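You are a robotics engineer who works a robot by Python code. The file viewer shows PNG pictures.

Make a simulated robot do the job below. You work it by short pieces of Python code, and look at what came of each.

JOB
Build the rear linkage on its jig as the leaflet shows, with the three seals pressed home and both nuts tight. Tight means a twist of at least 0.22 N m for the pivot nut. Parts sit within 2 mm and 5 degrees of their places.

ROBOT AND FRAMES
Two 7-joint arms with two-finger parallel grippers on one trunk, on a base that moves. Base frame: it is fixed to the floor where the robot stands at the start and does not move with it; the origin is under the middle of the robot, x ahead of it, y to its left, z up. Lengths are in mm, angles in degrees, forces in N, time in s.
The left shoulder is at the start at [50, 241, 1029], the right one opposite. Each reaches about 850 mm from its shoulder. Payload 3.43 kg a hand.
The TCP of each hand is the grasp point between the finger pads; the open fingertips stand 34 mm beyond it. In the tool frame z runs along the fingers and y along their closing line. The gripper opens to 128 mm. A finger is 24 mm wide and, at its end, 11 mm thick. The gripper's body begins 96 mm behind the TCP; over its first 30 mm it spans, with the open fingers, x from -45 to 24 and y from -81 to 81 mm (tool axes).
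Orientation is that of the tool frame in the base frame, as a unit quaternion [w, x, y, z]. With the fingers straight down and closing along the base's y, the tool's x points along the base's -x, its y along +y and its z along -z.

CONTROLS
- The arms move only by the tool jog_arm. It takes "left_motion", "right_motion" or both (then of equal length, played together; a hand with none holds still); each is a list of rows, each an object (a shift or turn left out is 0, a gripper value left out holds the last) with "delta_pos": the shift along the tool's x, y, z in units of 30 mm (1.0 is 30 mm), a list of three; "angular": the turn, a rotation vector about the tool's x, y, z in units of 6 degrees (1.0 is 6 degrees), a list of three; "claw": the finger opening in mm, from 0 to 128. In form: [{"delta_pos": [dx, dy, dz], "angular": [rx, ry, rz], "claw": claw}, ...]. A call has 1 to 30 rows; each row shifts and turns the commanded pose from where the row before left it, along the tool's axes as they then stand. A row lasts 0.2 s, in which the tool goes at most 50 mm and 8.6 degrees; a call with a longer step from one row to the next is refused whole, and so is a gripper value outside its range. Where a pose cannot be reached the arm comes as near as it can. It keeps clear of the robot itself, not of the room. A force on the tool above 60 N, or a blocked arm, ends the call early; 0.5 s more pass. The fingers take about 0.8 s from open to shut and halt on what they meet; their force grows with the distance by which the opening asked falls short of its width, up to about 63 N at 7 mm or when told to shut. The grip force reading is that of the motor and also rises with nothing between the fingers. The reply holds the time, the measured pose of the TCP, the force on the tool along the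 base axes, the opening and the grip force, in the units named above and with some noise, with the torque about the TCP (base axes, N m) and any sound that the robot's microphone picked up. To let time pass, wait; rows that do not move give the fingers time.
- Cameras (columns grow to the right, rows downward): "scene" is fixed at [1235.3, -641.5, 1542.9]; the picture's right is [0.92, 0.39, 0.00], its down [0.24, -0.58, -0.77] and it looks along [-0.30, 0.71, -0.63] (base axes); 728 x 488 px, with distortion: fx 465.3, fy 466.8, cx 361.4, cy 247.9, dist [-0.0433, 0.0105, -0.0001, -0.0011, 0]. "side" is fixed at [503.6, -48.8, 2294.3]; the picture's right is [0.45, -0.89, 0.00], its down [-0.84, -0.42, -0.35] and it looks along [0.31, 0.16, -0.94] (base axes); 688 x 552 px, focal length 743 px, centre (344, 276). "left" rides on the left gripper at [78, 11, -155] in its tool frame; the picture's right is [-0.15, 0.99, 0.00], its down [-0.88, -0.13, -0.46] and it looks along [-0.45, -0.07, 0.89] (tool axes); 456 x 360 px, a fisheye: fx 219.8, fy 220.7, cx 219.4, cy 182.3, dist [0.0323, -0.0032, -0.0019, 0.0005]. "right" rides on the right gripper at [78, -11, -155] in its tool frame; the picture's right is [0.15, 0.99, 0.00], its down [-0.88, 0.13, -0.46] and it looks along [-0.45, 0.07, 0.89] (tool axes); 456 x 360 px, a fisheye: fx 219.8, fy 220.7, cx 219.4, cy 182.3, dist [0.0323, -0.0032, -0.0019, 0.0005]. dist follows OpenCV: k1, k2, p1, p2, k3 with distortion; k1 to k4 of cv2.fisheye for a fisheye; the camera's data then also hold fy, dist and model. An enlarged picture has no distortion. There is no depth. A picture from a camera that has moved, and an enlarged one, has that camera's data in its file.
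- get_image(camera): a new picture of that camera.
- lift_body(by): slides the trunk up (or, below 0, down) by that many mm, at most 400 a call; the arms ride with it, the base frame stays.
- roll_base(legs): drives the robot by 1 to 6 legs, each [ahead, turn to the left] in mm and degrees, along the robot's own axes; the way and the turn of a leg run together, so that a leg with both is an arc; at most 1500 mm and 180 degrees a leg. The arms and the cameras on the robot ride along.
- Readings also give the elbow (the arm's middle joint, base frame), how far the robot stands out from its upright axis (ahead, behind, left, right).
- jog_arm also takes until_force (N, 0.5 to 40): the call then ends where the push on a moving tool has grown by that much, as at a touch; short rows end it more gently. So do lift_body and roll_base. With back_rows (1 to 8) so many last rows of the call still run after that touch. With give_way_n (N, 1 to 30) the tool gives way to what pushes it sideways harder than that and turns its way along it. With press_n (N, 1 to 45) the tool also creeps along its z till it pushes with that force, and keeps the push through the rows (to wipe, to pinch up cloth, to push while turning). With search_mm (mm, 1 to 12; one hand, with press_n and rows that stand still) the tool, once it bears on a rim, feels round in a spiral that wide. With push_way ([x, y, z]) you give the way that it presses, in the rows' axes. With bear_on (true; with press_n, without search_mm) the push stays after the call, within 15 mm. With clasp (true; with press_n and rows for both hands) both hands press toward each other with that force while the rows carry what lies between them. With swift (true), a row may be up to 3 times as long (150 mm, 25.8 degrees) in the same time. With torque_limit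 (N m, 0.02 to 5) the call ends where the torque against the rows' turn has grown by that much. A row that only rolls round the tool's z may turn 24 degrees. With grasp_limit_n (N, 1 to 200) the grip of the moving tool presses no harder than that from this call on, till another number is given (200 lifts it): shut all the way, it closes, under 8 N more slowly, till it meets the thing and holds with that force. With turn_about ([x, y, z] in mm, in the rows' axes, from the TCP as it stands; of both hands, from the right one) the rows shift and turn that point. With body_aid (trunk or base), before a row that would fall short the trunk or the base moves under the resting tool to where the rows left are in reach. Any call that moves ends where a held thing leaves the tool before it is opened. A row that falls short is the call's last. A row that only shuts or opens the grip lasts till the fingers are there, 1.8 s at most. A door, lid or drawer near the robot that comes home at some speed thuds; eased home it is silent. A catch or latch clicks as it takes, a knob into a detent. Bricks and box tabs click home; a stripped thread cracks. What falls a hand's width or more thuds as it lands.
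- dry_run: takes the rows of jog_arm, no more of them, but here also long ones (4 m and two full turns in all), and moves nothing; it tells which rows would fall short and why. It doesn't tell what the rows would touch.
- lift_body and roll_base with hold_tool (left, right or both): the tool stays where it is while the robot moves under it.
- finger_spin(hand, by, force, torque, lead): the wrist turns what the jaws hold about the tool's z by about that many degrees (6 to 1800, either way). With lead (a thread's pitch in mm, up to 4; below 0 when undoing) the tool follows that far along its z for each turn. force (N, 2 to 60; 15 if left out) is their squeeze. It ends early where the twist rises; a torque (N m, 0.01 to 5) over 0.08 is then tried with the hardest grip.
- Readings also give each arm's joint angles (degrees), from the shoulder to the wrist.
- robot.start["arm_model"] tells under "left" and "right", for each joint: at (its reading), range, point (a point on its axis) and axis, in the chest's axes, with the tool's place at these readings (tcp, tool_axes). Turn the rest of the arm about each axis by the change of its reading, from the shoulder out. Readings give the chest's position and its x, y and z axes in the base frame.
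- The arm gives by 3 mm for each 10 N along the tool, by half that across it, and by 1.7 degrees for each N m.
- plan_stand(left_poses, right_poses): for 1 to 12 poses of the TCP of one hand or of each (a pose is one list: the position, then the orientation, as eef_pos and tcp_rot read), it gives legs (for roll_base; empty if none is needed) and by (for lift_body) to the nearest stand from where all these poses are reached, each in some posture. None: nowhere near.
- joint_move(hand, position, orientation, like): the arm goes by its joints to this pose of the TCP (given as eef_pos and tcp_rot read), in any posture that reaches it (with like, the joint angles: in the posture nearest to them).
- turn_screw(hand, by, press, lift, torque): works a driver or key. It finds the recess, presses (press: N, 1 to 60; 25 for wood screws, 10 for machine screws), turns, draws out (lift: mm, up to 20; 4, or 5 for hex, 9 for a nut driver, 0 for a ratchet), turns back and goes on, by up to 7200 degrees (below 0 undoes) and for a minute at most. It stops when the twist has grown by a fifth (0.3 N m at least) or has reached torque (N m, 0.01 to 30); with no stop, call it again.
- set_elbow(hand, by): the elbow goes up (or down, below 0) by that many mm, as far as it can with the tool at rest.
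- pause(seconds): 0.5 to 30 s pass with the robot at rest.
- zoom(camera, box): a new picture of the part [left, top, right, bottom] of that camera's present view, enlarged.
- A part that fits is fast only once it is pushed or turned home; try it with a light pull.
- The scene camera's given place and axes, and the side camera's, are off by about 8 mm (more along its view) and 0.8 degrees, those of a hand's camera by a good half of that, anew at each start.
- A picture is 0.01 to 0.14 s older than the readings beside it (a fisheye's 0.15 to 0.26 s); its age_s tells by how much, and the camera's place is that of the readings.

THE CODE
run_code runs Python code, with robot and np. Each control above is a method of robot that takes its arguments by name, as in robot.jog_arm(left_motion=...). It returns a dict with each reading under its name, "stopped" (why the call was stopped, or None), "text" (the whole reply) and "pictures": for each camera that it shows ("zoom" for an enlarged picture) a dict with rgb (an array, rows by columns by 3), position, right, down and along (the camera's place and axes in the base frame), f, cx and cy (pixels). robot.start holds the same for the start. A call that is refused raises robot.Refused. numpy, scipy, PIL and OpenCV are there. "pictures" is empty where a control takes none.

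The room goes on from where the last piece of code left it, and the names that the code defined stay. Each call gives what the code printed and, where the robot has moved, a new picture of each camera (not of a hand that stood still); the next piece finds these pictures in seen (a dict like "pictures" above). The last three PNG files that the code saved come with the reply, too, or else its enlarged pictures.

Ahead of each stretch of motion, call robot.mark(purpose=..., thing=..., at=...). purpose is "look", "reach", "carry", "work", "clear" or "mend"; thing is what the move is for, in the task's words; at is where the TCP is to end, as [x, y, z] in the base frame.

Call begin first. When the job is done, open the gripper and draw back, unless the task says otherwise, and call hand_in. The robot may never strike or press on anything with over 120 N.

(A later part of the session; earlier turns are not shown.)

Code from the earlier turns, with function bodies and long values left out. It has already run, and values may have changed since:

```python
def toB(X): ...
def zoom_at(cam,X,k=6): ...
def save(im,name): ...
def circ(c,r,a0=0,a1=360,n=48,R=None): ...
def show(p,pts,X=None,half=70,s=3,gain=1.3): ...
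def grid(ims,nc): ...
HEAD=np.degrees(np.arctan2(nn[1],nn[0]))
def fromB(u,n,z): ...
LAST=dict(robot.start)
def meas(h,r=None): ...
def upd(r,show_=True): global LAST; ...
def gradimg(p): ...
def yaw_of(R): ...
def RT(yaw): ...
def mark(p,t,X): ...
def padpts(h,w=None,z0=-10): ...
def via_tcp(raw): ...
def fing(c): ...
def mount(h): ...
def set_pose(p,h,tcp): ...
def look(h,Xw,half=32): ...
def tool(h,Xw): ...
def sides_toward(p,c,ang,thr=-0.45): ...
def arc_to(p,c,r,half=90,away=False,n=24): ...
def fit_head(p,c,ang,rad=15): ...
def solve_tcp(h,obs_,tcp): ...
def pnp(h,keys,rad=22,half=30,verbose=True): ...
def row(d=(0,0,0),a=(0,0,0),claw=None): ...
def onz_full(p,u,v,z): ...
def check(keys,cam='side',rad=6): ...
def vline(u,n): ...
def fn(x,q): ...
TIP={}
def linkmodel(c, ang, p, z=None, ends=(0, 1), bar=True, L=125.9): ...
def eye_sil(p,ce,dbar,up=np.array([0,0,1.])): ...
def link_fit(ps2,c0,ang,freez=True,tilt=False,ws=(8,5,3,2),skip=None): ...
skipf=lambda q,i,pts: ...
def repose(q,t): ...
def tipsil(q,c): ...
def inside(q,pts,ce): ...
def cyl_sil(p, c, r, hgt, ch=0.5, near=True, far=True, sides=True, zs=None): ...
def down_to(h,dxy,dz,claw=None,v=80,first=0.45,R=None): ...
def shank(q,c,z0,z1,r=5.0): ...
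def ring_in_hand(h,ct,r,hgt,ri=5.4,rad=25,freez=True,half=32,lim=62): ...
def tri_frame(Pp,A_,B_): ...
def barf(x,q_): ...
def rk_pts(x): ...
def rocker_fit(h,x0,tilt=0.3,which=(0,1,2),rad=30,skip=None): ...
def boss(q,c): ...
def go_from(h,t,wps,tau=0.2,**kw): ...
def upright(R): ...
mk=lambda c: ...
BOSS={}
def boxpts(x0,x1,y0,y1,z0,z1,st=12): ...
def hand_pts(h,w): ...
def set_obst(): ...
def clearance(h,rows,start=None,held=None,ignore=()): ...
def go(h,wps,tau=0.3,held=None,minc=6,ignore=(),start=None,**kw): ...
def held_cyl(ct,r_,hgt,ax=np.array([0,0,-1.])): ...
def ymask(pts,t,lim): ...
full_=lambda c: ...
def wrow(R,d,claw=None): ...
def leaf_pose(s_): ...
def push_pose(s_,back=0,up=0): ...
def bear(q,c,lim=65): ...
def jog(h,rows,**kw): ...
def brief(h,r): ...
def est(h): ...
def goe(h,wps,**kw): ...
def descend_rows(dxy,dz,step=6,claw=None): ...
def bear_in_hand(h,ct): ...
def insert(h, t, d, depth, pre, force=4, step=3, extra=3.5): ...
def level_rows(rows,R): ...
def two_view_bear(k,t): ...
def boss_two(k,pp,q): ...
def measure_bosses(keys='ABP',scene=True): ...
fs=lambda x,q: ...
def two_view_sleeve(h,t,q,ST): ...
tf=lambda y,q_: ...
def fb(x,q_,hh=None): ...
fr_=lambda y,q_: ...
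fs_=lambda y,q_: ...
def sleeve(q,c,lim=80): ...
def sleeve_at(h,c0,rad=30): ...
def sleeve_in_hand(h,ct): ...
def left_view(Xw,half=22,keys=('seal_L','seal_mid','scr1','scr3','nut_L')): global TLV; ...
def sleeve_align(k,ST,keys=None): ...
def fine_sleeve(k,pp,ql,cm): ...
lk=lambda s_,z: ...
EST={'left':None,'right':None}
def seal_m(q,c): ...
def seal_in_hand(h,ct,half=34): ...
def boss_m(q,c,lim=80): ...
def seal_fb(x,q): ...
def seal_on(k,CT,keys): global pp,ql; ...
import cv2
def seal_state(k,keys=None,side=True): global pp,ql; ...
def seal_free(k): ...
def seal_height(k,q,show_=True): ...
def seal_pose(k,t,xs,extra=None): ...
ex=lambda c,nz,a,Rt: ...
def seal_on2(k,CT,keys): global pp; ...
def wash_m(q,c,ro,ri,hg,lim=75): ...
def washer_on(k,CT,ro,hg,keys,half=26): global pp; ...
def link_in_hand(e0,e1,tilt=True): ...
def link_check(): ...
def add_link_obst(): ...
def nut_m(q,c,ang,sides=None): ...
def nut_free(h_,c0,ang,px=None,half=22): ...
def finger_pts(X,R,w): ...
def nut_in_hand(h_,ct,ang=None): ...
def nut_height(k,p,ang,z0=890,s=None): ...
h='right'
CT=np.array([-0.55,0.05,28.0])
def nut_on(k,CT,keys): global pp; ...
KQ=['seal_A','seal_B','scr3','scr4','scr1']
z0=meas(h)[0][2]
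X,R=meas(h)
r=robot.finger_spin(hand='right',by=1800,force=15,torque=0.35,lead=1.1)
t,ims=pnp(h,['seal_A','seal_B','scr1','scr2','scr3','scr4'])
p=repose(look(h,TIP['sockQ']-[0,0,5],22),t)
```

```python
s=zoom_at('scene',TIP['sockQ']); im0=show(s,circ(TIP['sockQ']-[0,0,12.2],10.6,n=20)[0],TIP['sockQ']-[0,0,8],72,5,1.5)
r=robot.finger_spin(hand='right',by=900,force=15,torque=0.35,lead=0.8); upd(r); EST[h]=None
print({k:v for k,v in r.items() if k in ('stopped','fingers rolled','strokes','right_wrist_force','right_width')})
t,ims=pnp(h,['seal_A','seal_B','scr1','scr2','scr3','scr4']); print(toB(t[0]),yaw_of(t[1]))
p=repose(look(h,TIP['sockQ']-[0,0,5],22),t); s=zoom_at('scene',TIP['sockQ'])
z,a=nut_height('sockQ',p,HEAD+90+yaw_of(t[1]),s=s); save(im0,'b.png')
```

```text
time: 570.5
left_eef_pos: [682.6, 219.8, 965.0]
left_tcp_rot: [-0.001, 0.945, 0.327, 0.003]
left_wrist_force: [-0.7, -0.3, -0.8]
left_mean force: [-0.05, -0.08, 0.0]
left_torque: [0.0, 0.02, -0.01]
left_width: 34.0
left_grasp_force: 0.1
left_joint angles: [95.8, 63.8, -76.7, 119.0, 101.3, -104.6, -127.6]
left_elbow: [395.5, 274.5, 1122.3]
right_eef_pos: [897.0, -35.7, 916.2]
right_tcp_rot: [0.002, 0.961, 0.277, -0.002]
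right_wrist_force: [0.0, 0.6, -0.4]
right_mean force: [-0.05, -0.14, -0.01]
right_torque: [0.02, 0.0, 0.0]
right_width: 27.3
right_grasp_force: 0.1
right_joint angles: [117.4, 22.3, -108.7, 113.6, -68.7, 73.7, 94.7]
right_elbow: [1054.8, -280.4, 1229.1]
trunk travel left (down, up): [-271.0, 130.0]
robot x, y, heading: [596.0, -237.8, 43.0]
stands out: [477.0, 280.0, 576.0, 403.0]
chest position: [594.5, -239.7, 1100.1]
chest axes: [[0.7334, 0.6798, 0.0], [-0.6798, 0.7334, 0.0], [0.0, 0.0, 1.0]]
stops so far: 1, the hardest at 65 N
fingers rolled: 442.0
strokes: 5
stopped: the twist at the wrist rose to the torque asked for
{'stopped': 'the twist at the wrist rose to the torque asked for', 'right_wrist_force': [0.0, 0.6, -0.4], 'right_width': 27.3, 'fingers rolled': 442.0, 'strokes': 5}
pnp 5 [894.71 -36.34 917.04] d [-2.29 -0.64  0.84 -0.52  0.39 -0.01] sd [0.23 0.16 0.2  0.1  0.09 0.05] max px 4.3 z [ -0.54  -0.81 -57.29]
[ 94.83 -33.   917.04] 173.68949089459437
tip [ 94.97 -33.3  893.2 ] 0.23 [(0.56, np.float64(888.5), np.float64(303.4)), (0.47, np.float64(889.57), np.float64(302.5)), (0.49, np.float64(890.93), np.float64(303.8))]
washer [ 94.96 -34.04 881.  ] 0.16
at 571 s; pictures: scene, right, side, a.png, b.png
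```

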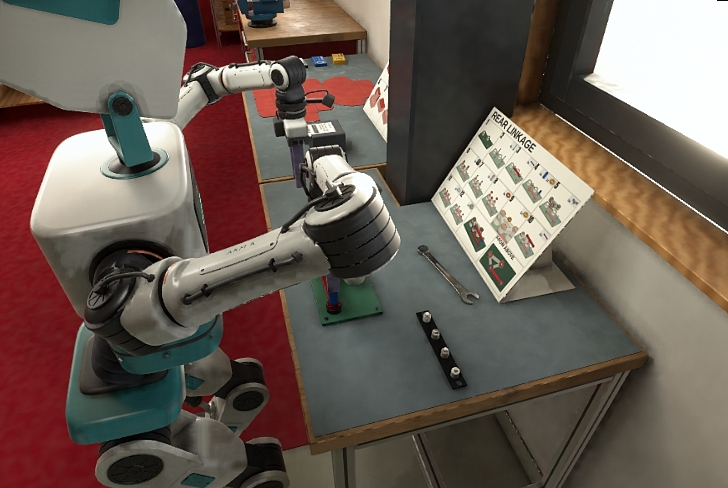

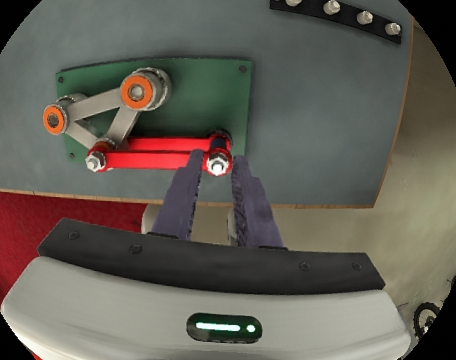

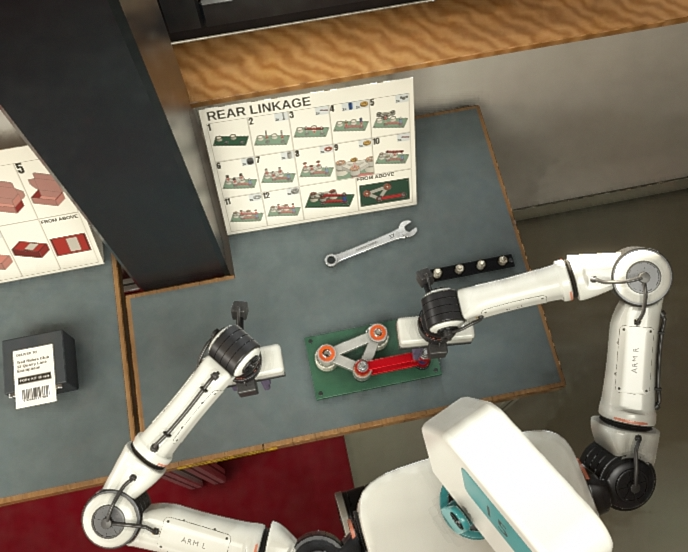

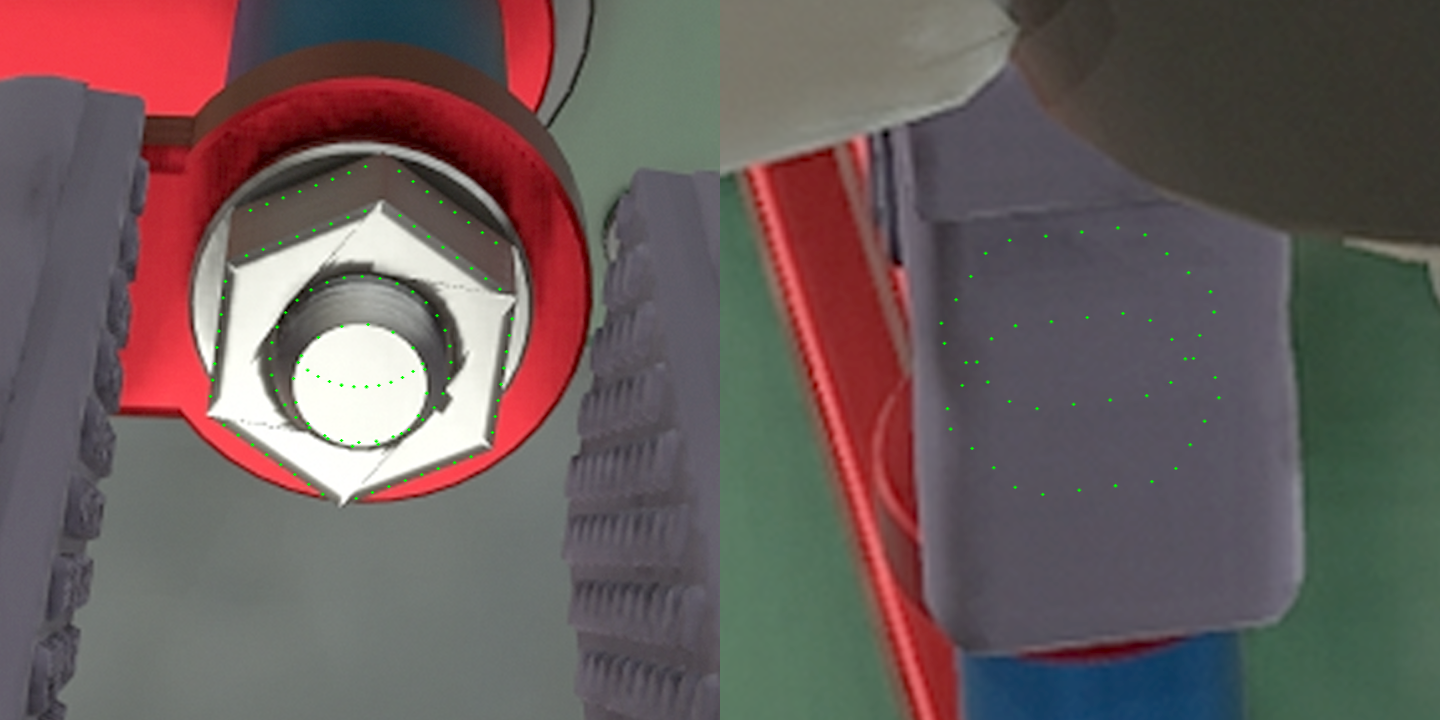

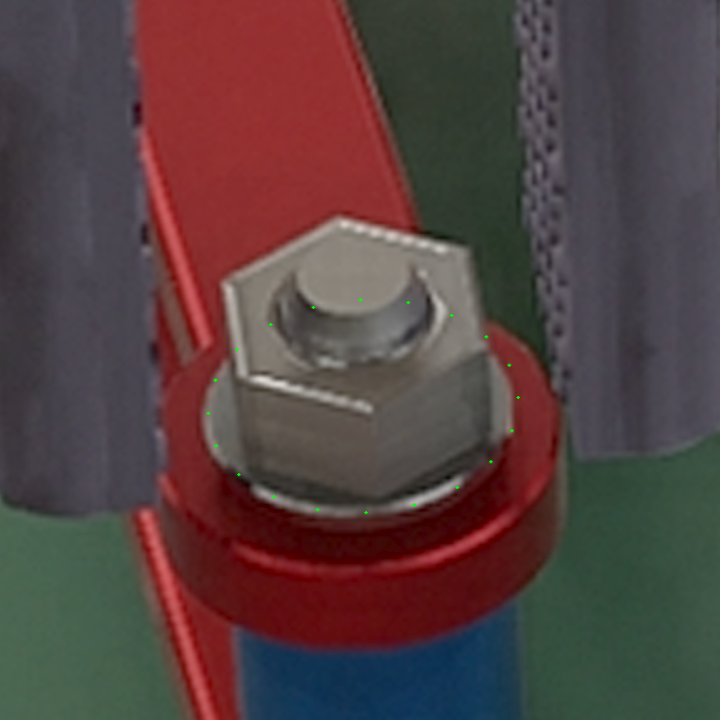

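```python
X,R=meas(h); R=RT(yaw_of(R)); EST[h]=(X,R); X2=fromB(330,-10,975); mark('clear','outer nut',X2)
r=goe(h,[dict(X=X+[0,0,38],R=R,v=100,claw=36),dict(X=X2,R=R,v=220)],minc=2); EST[h]=None
s=robot.zoom(camera='scene',box=[275,222,405,330])['pictures']['zoom']['rgb']
s2=robot.zoom(camera='side',box=[300,300,445,410])['pictures']['zoom']['rgb']
s3=robot.zoom(camera='left',box=[285,45,450,160])['pictures']['zoom']['rgb']
save(cv2.resize(s,None,fx=1.6,fy=1.6),'a.png');save(cv2.resize(s2,None,fx=1.6,fy=1.6),'b.png');save(cv2.resize(s3,None,fx=2.4,fy=2.4),'c.png')
```

```text
clear {'boltQ': (3.9, 1), 'spacer': (11.8, 1), 'link3': (32.6, 2), 'link4': (15.9, 2), 'link5': (3.2, 0), 'link6': (3.2, 0), 'link7': (3.2, 0)}
t 573.1 right B [330.    -9.85 973.7 ] yaw 173.7 z [-0.3  -0.21] F [-0.8, 0.1, -0.5] T [0.02, 0.02, 0.0] w 36.3 g 0.0 q [ 128   66 -112  121  -70   94   63]
at 573 s; pictures: scene, right, side, a.png, b.png, c.png
```

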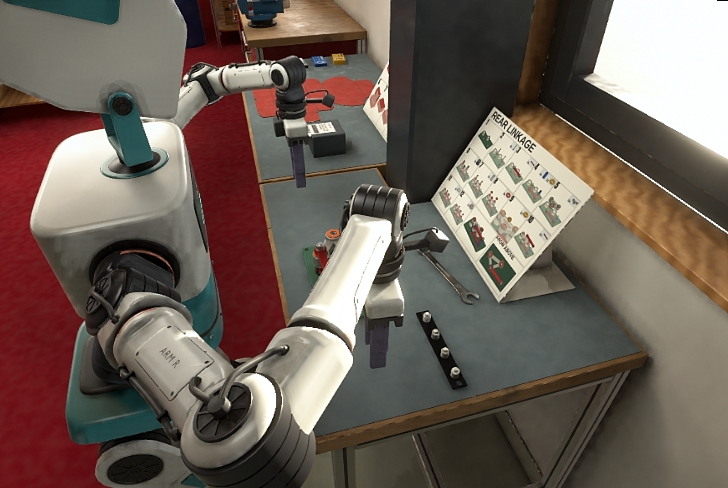

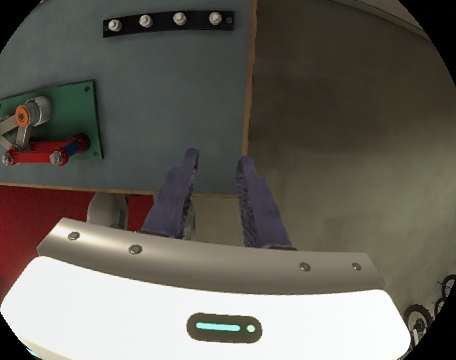

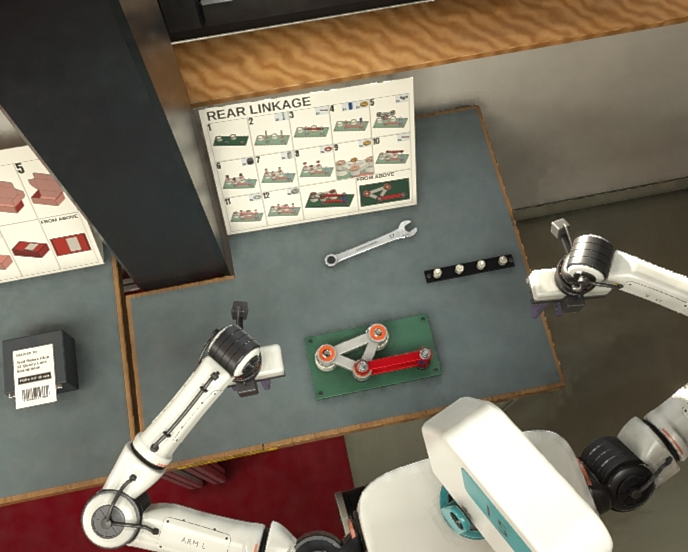

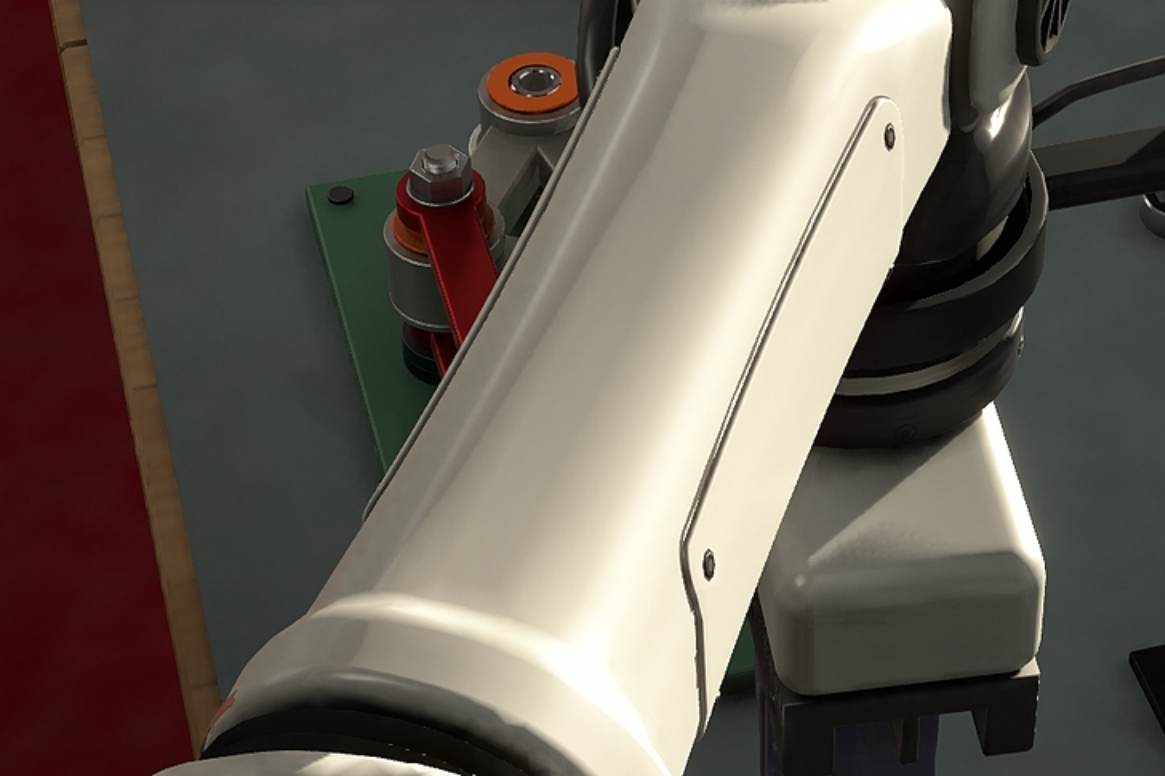

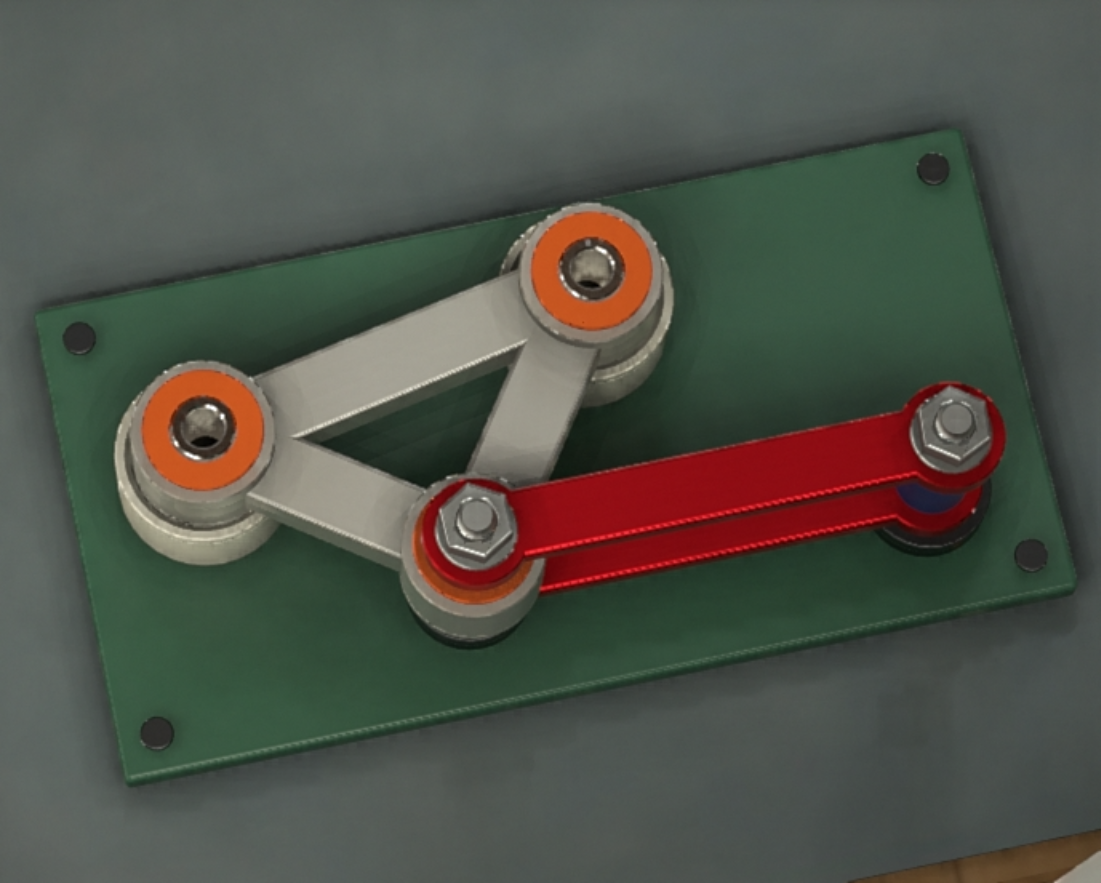

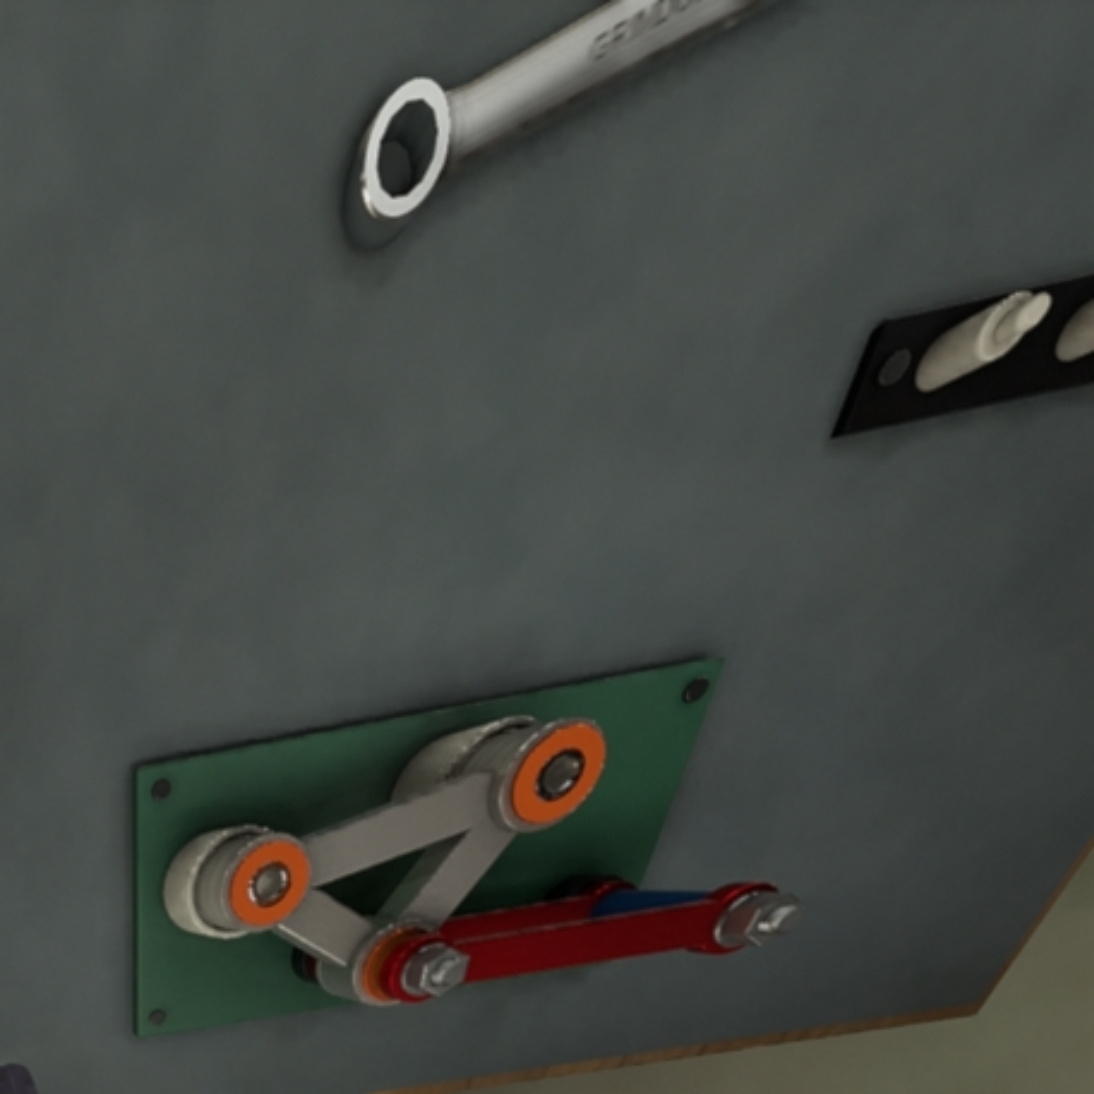

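```python
TLV,_=pnp('left',['scr1','scr2','scr3','seal_A','seal_B'])
ims=[]
for k in 'AB':
    ql=left_view(BOSS[k]+[0,0,2],14); y,z=seal_height(k,ql); ims.append(ql['rgb'])
ims.append(look('right',TIP['sockQ']-[0,0,12],14)['rgb']); ims.append(look('right',TIP['sockP']-[0,0,12],14)['rgb'])
save(grid([cv2.resize(i,None,fx=1.5,fy=1.5) for i in ims],2),'a.png')
a0=robot.start['pictures']['side']['rgb']; a1=robot.get_image(camera='side')['pictures']['side']['rgb']
save(np.hstack([a0,a1]),'b.png')
```

```text
pnp 5 [680.11 220.34 963.92] d [-2.49  0.54 -1.08 -0.29  0.02  0.12] sd [0.28 0.54 0.67 0.21 0.1  0.09] max px 2.5 z [  0.27  -0.07 -57.3 ]
A boss [-93.54  10.6 ] 0.22 [(0.25, np.float64(866.0), 48), (0.03, np.float64(866.01), 48), (0.16, np.float64(866.03), 47), (0.52, np.float64(868.06), 38)]
B boss [15.22 32.32] 0.18 [(0.32, np.float64(865.92), 46), (0.26, np.float64(865.95), 47), (0.8, np.float64(867.14), 31), (0.87, np.float64(867.17), 31)]
at 573 s; pictures: a.png, b.png
```

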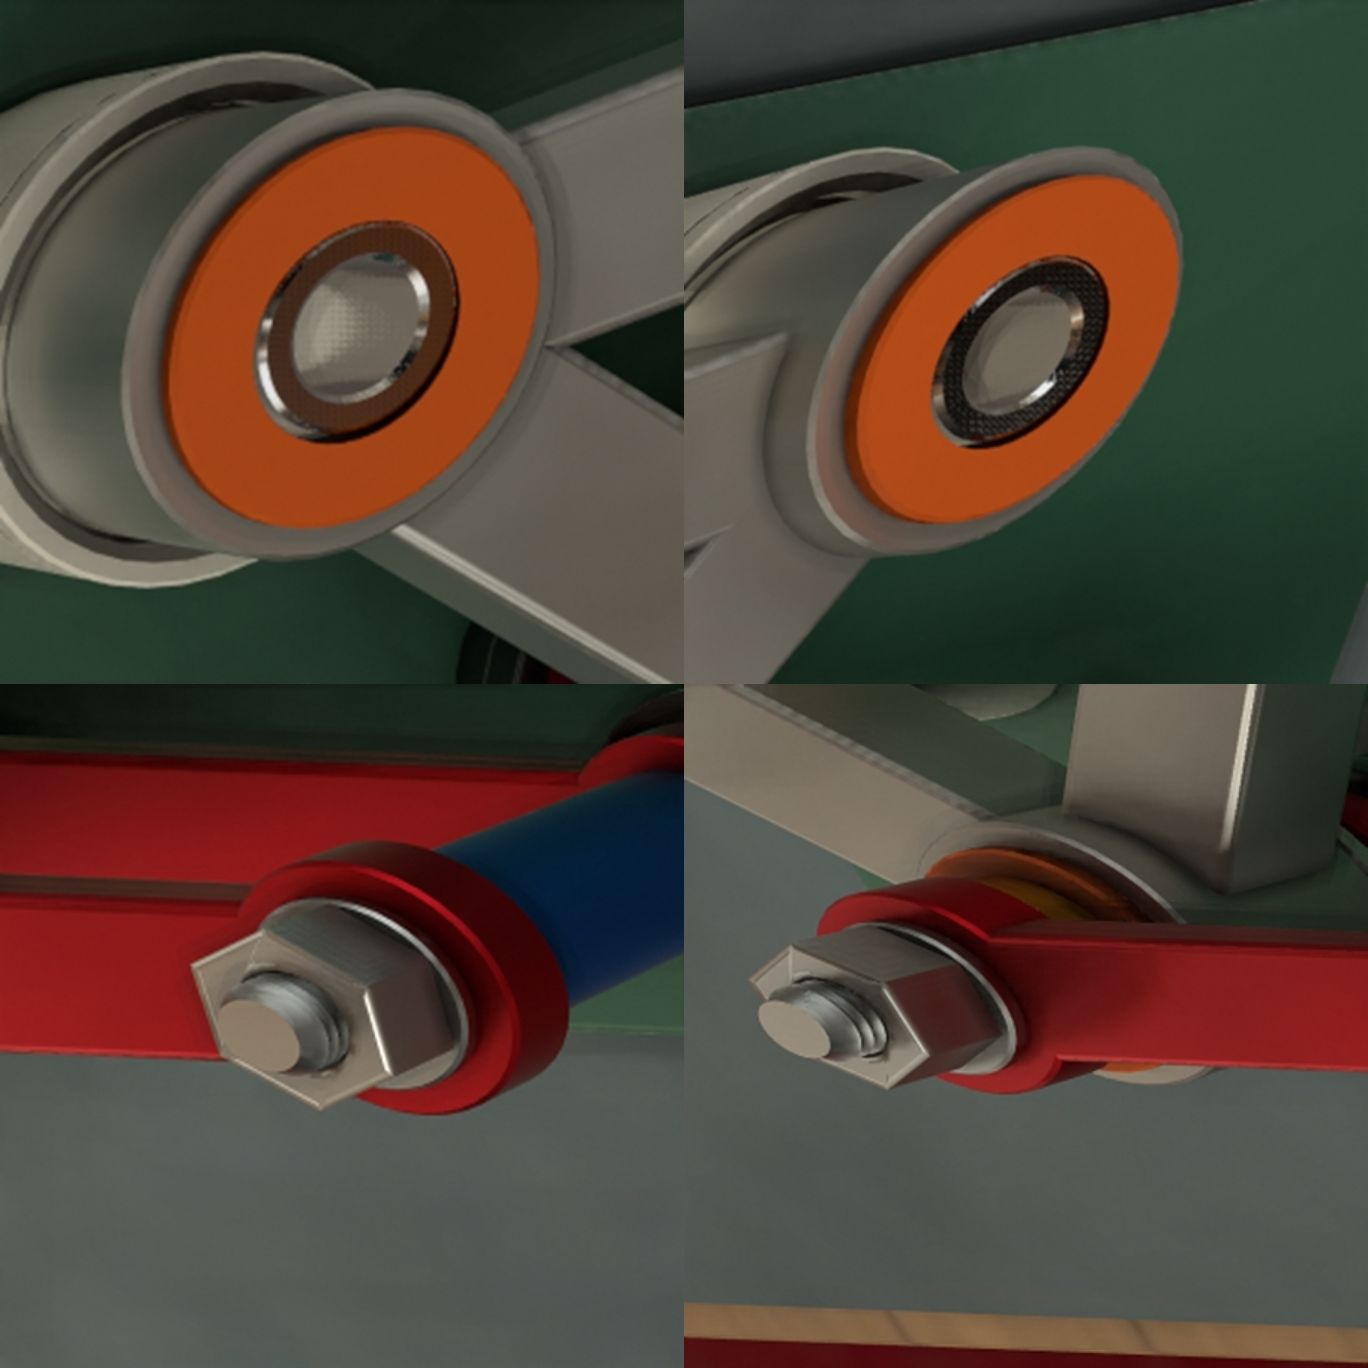

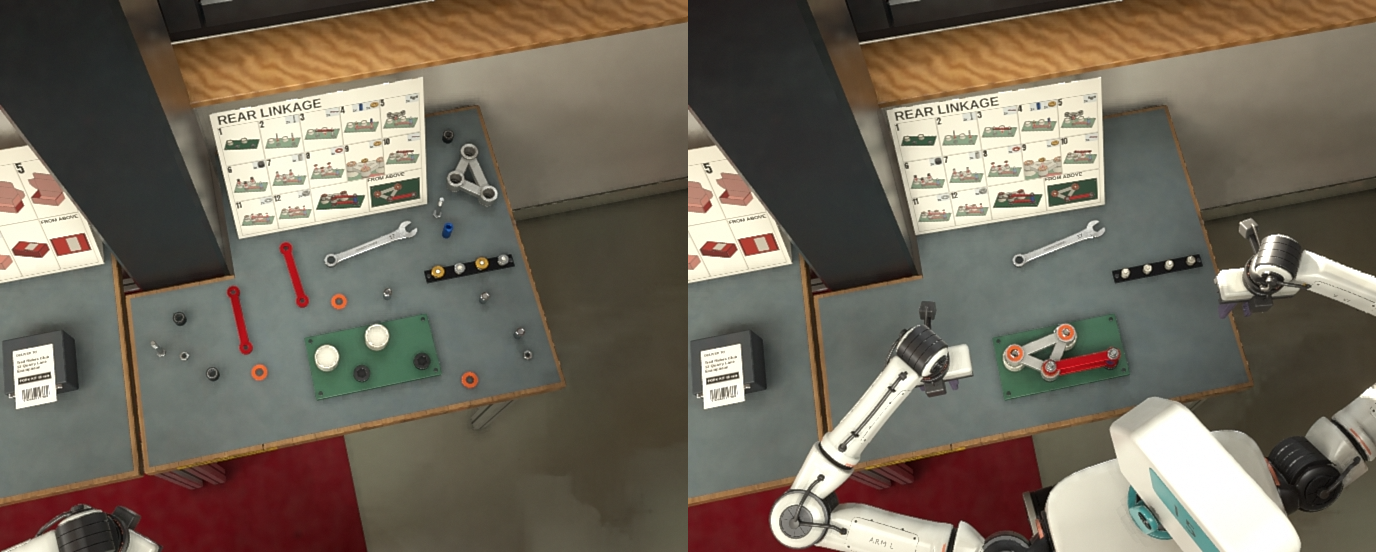

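Request:
hand_in()

```text
Handed in.
```

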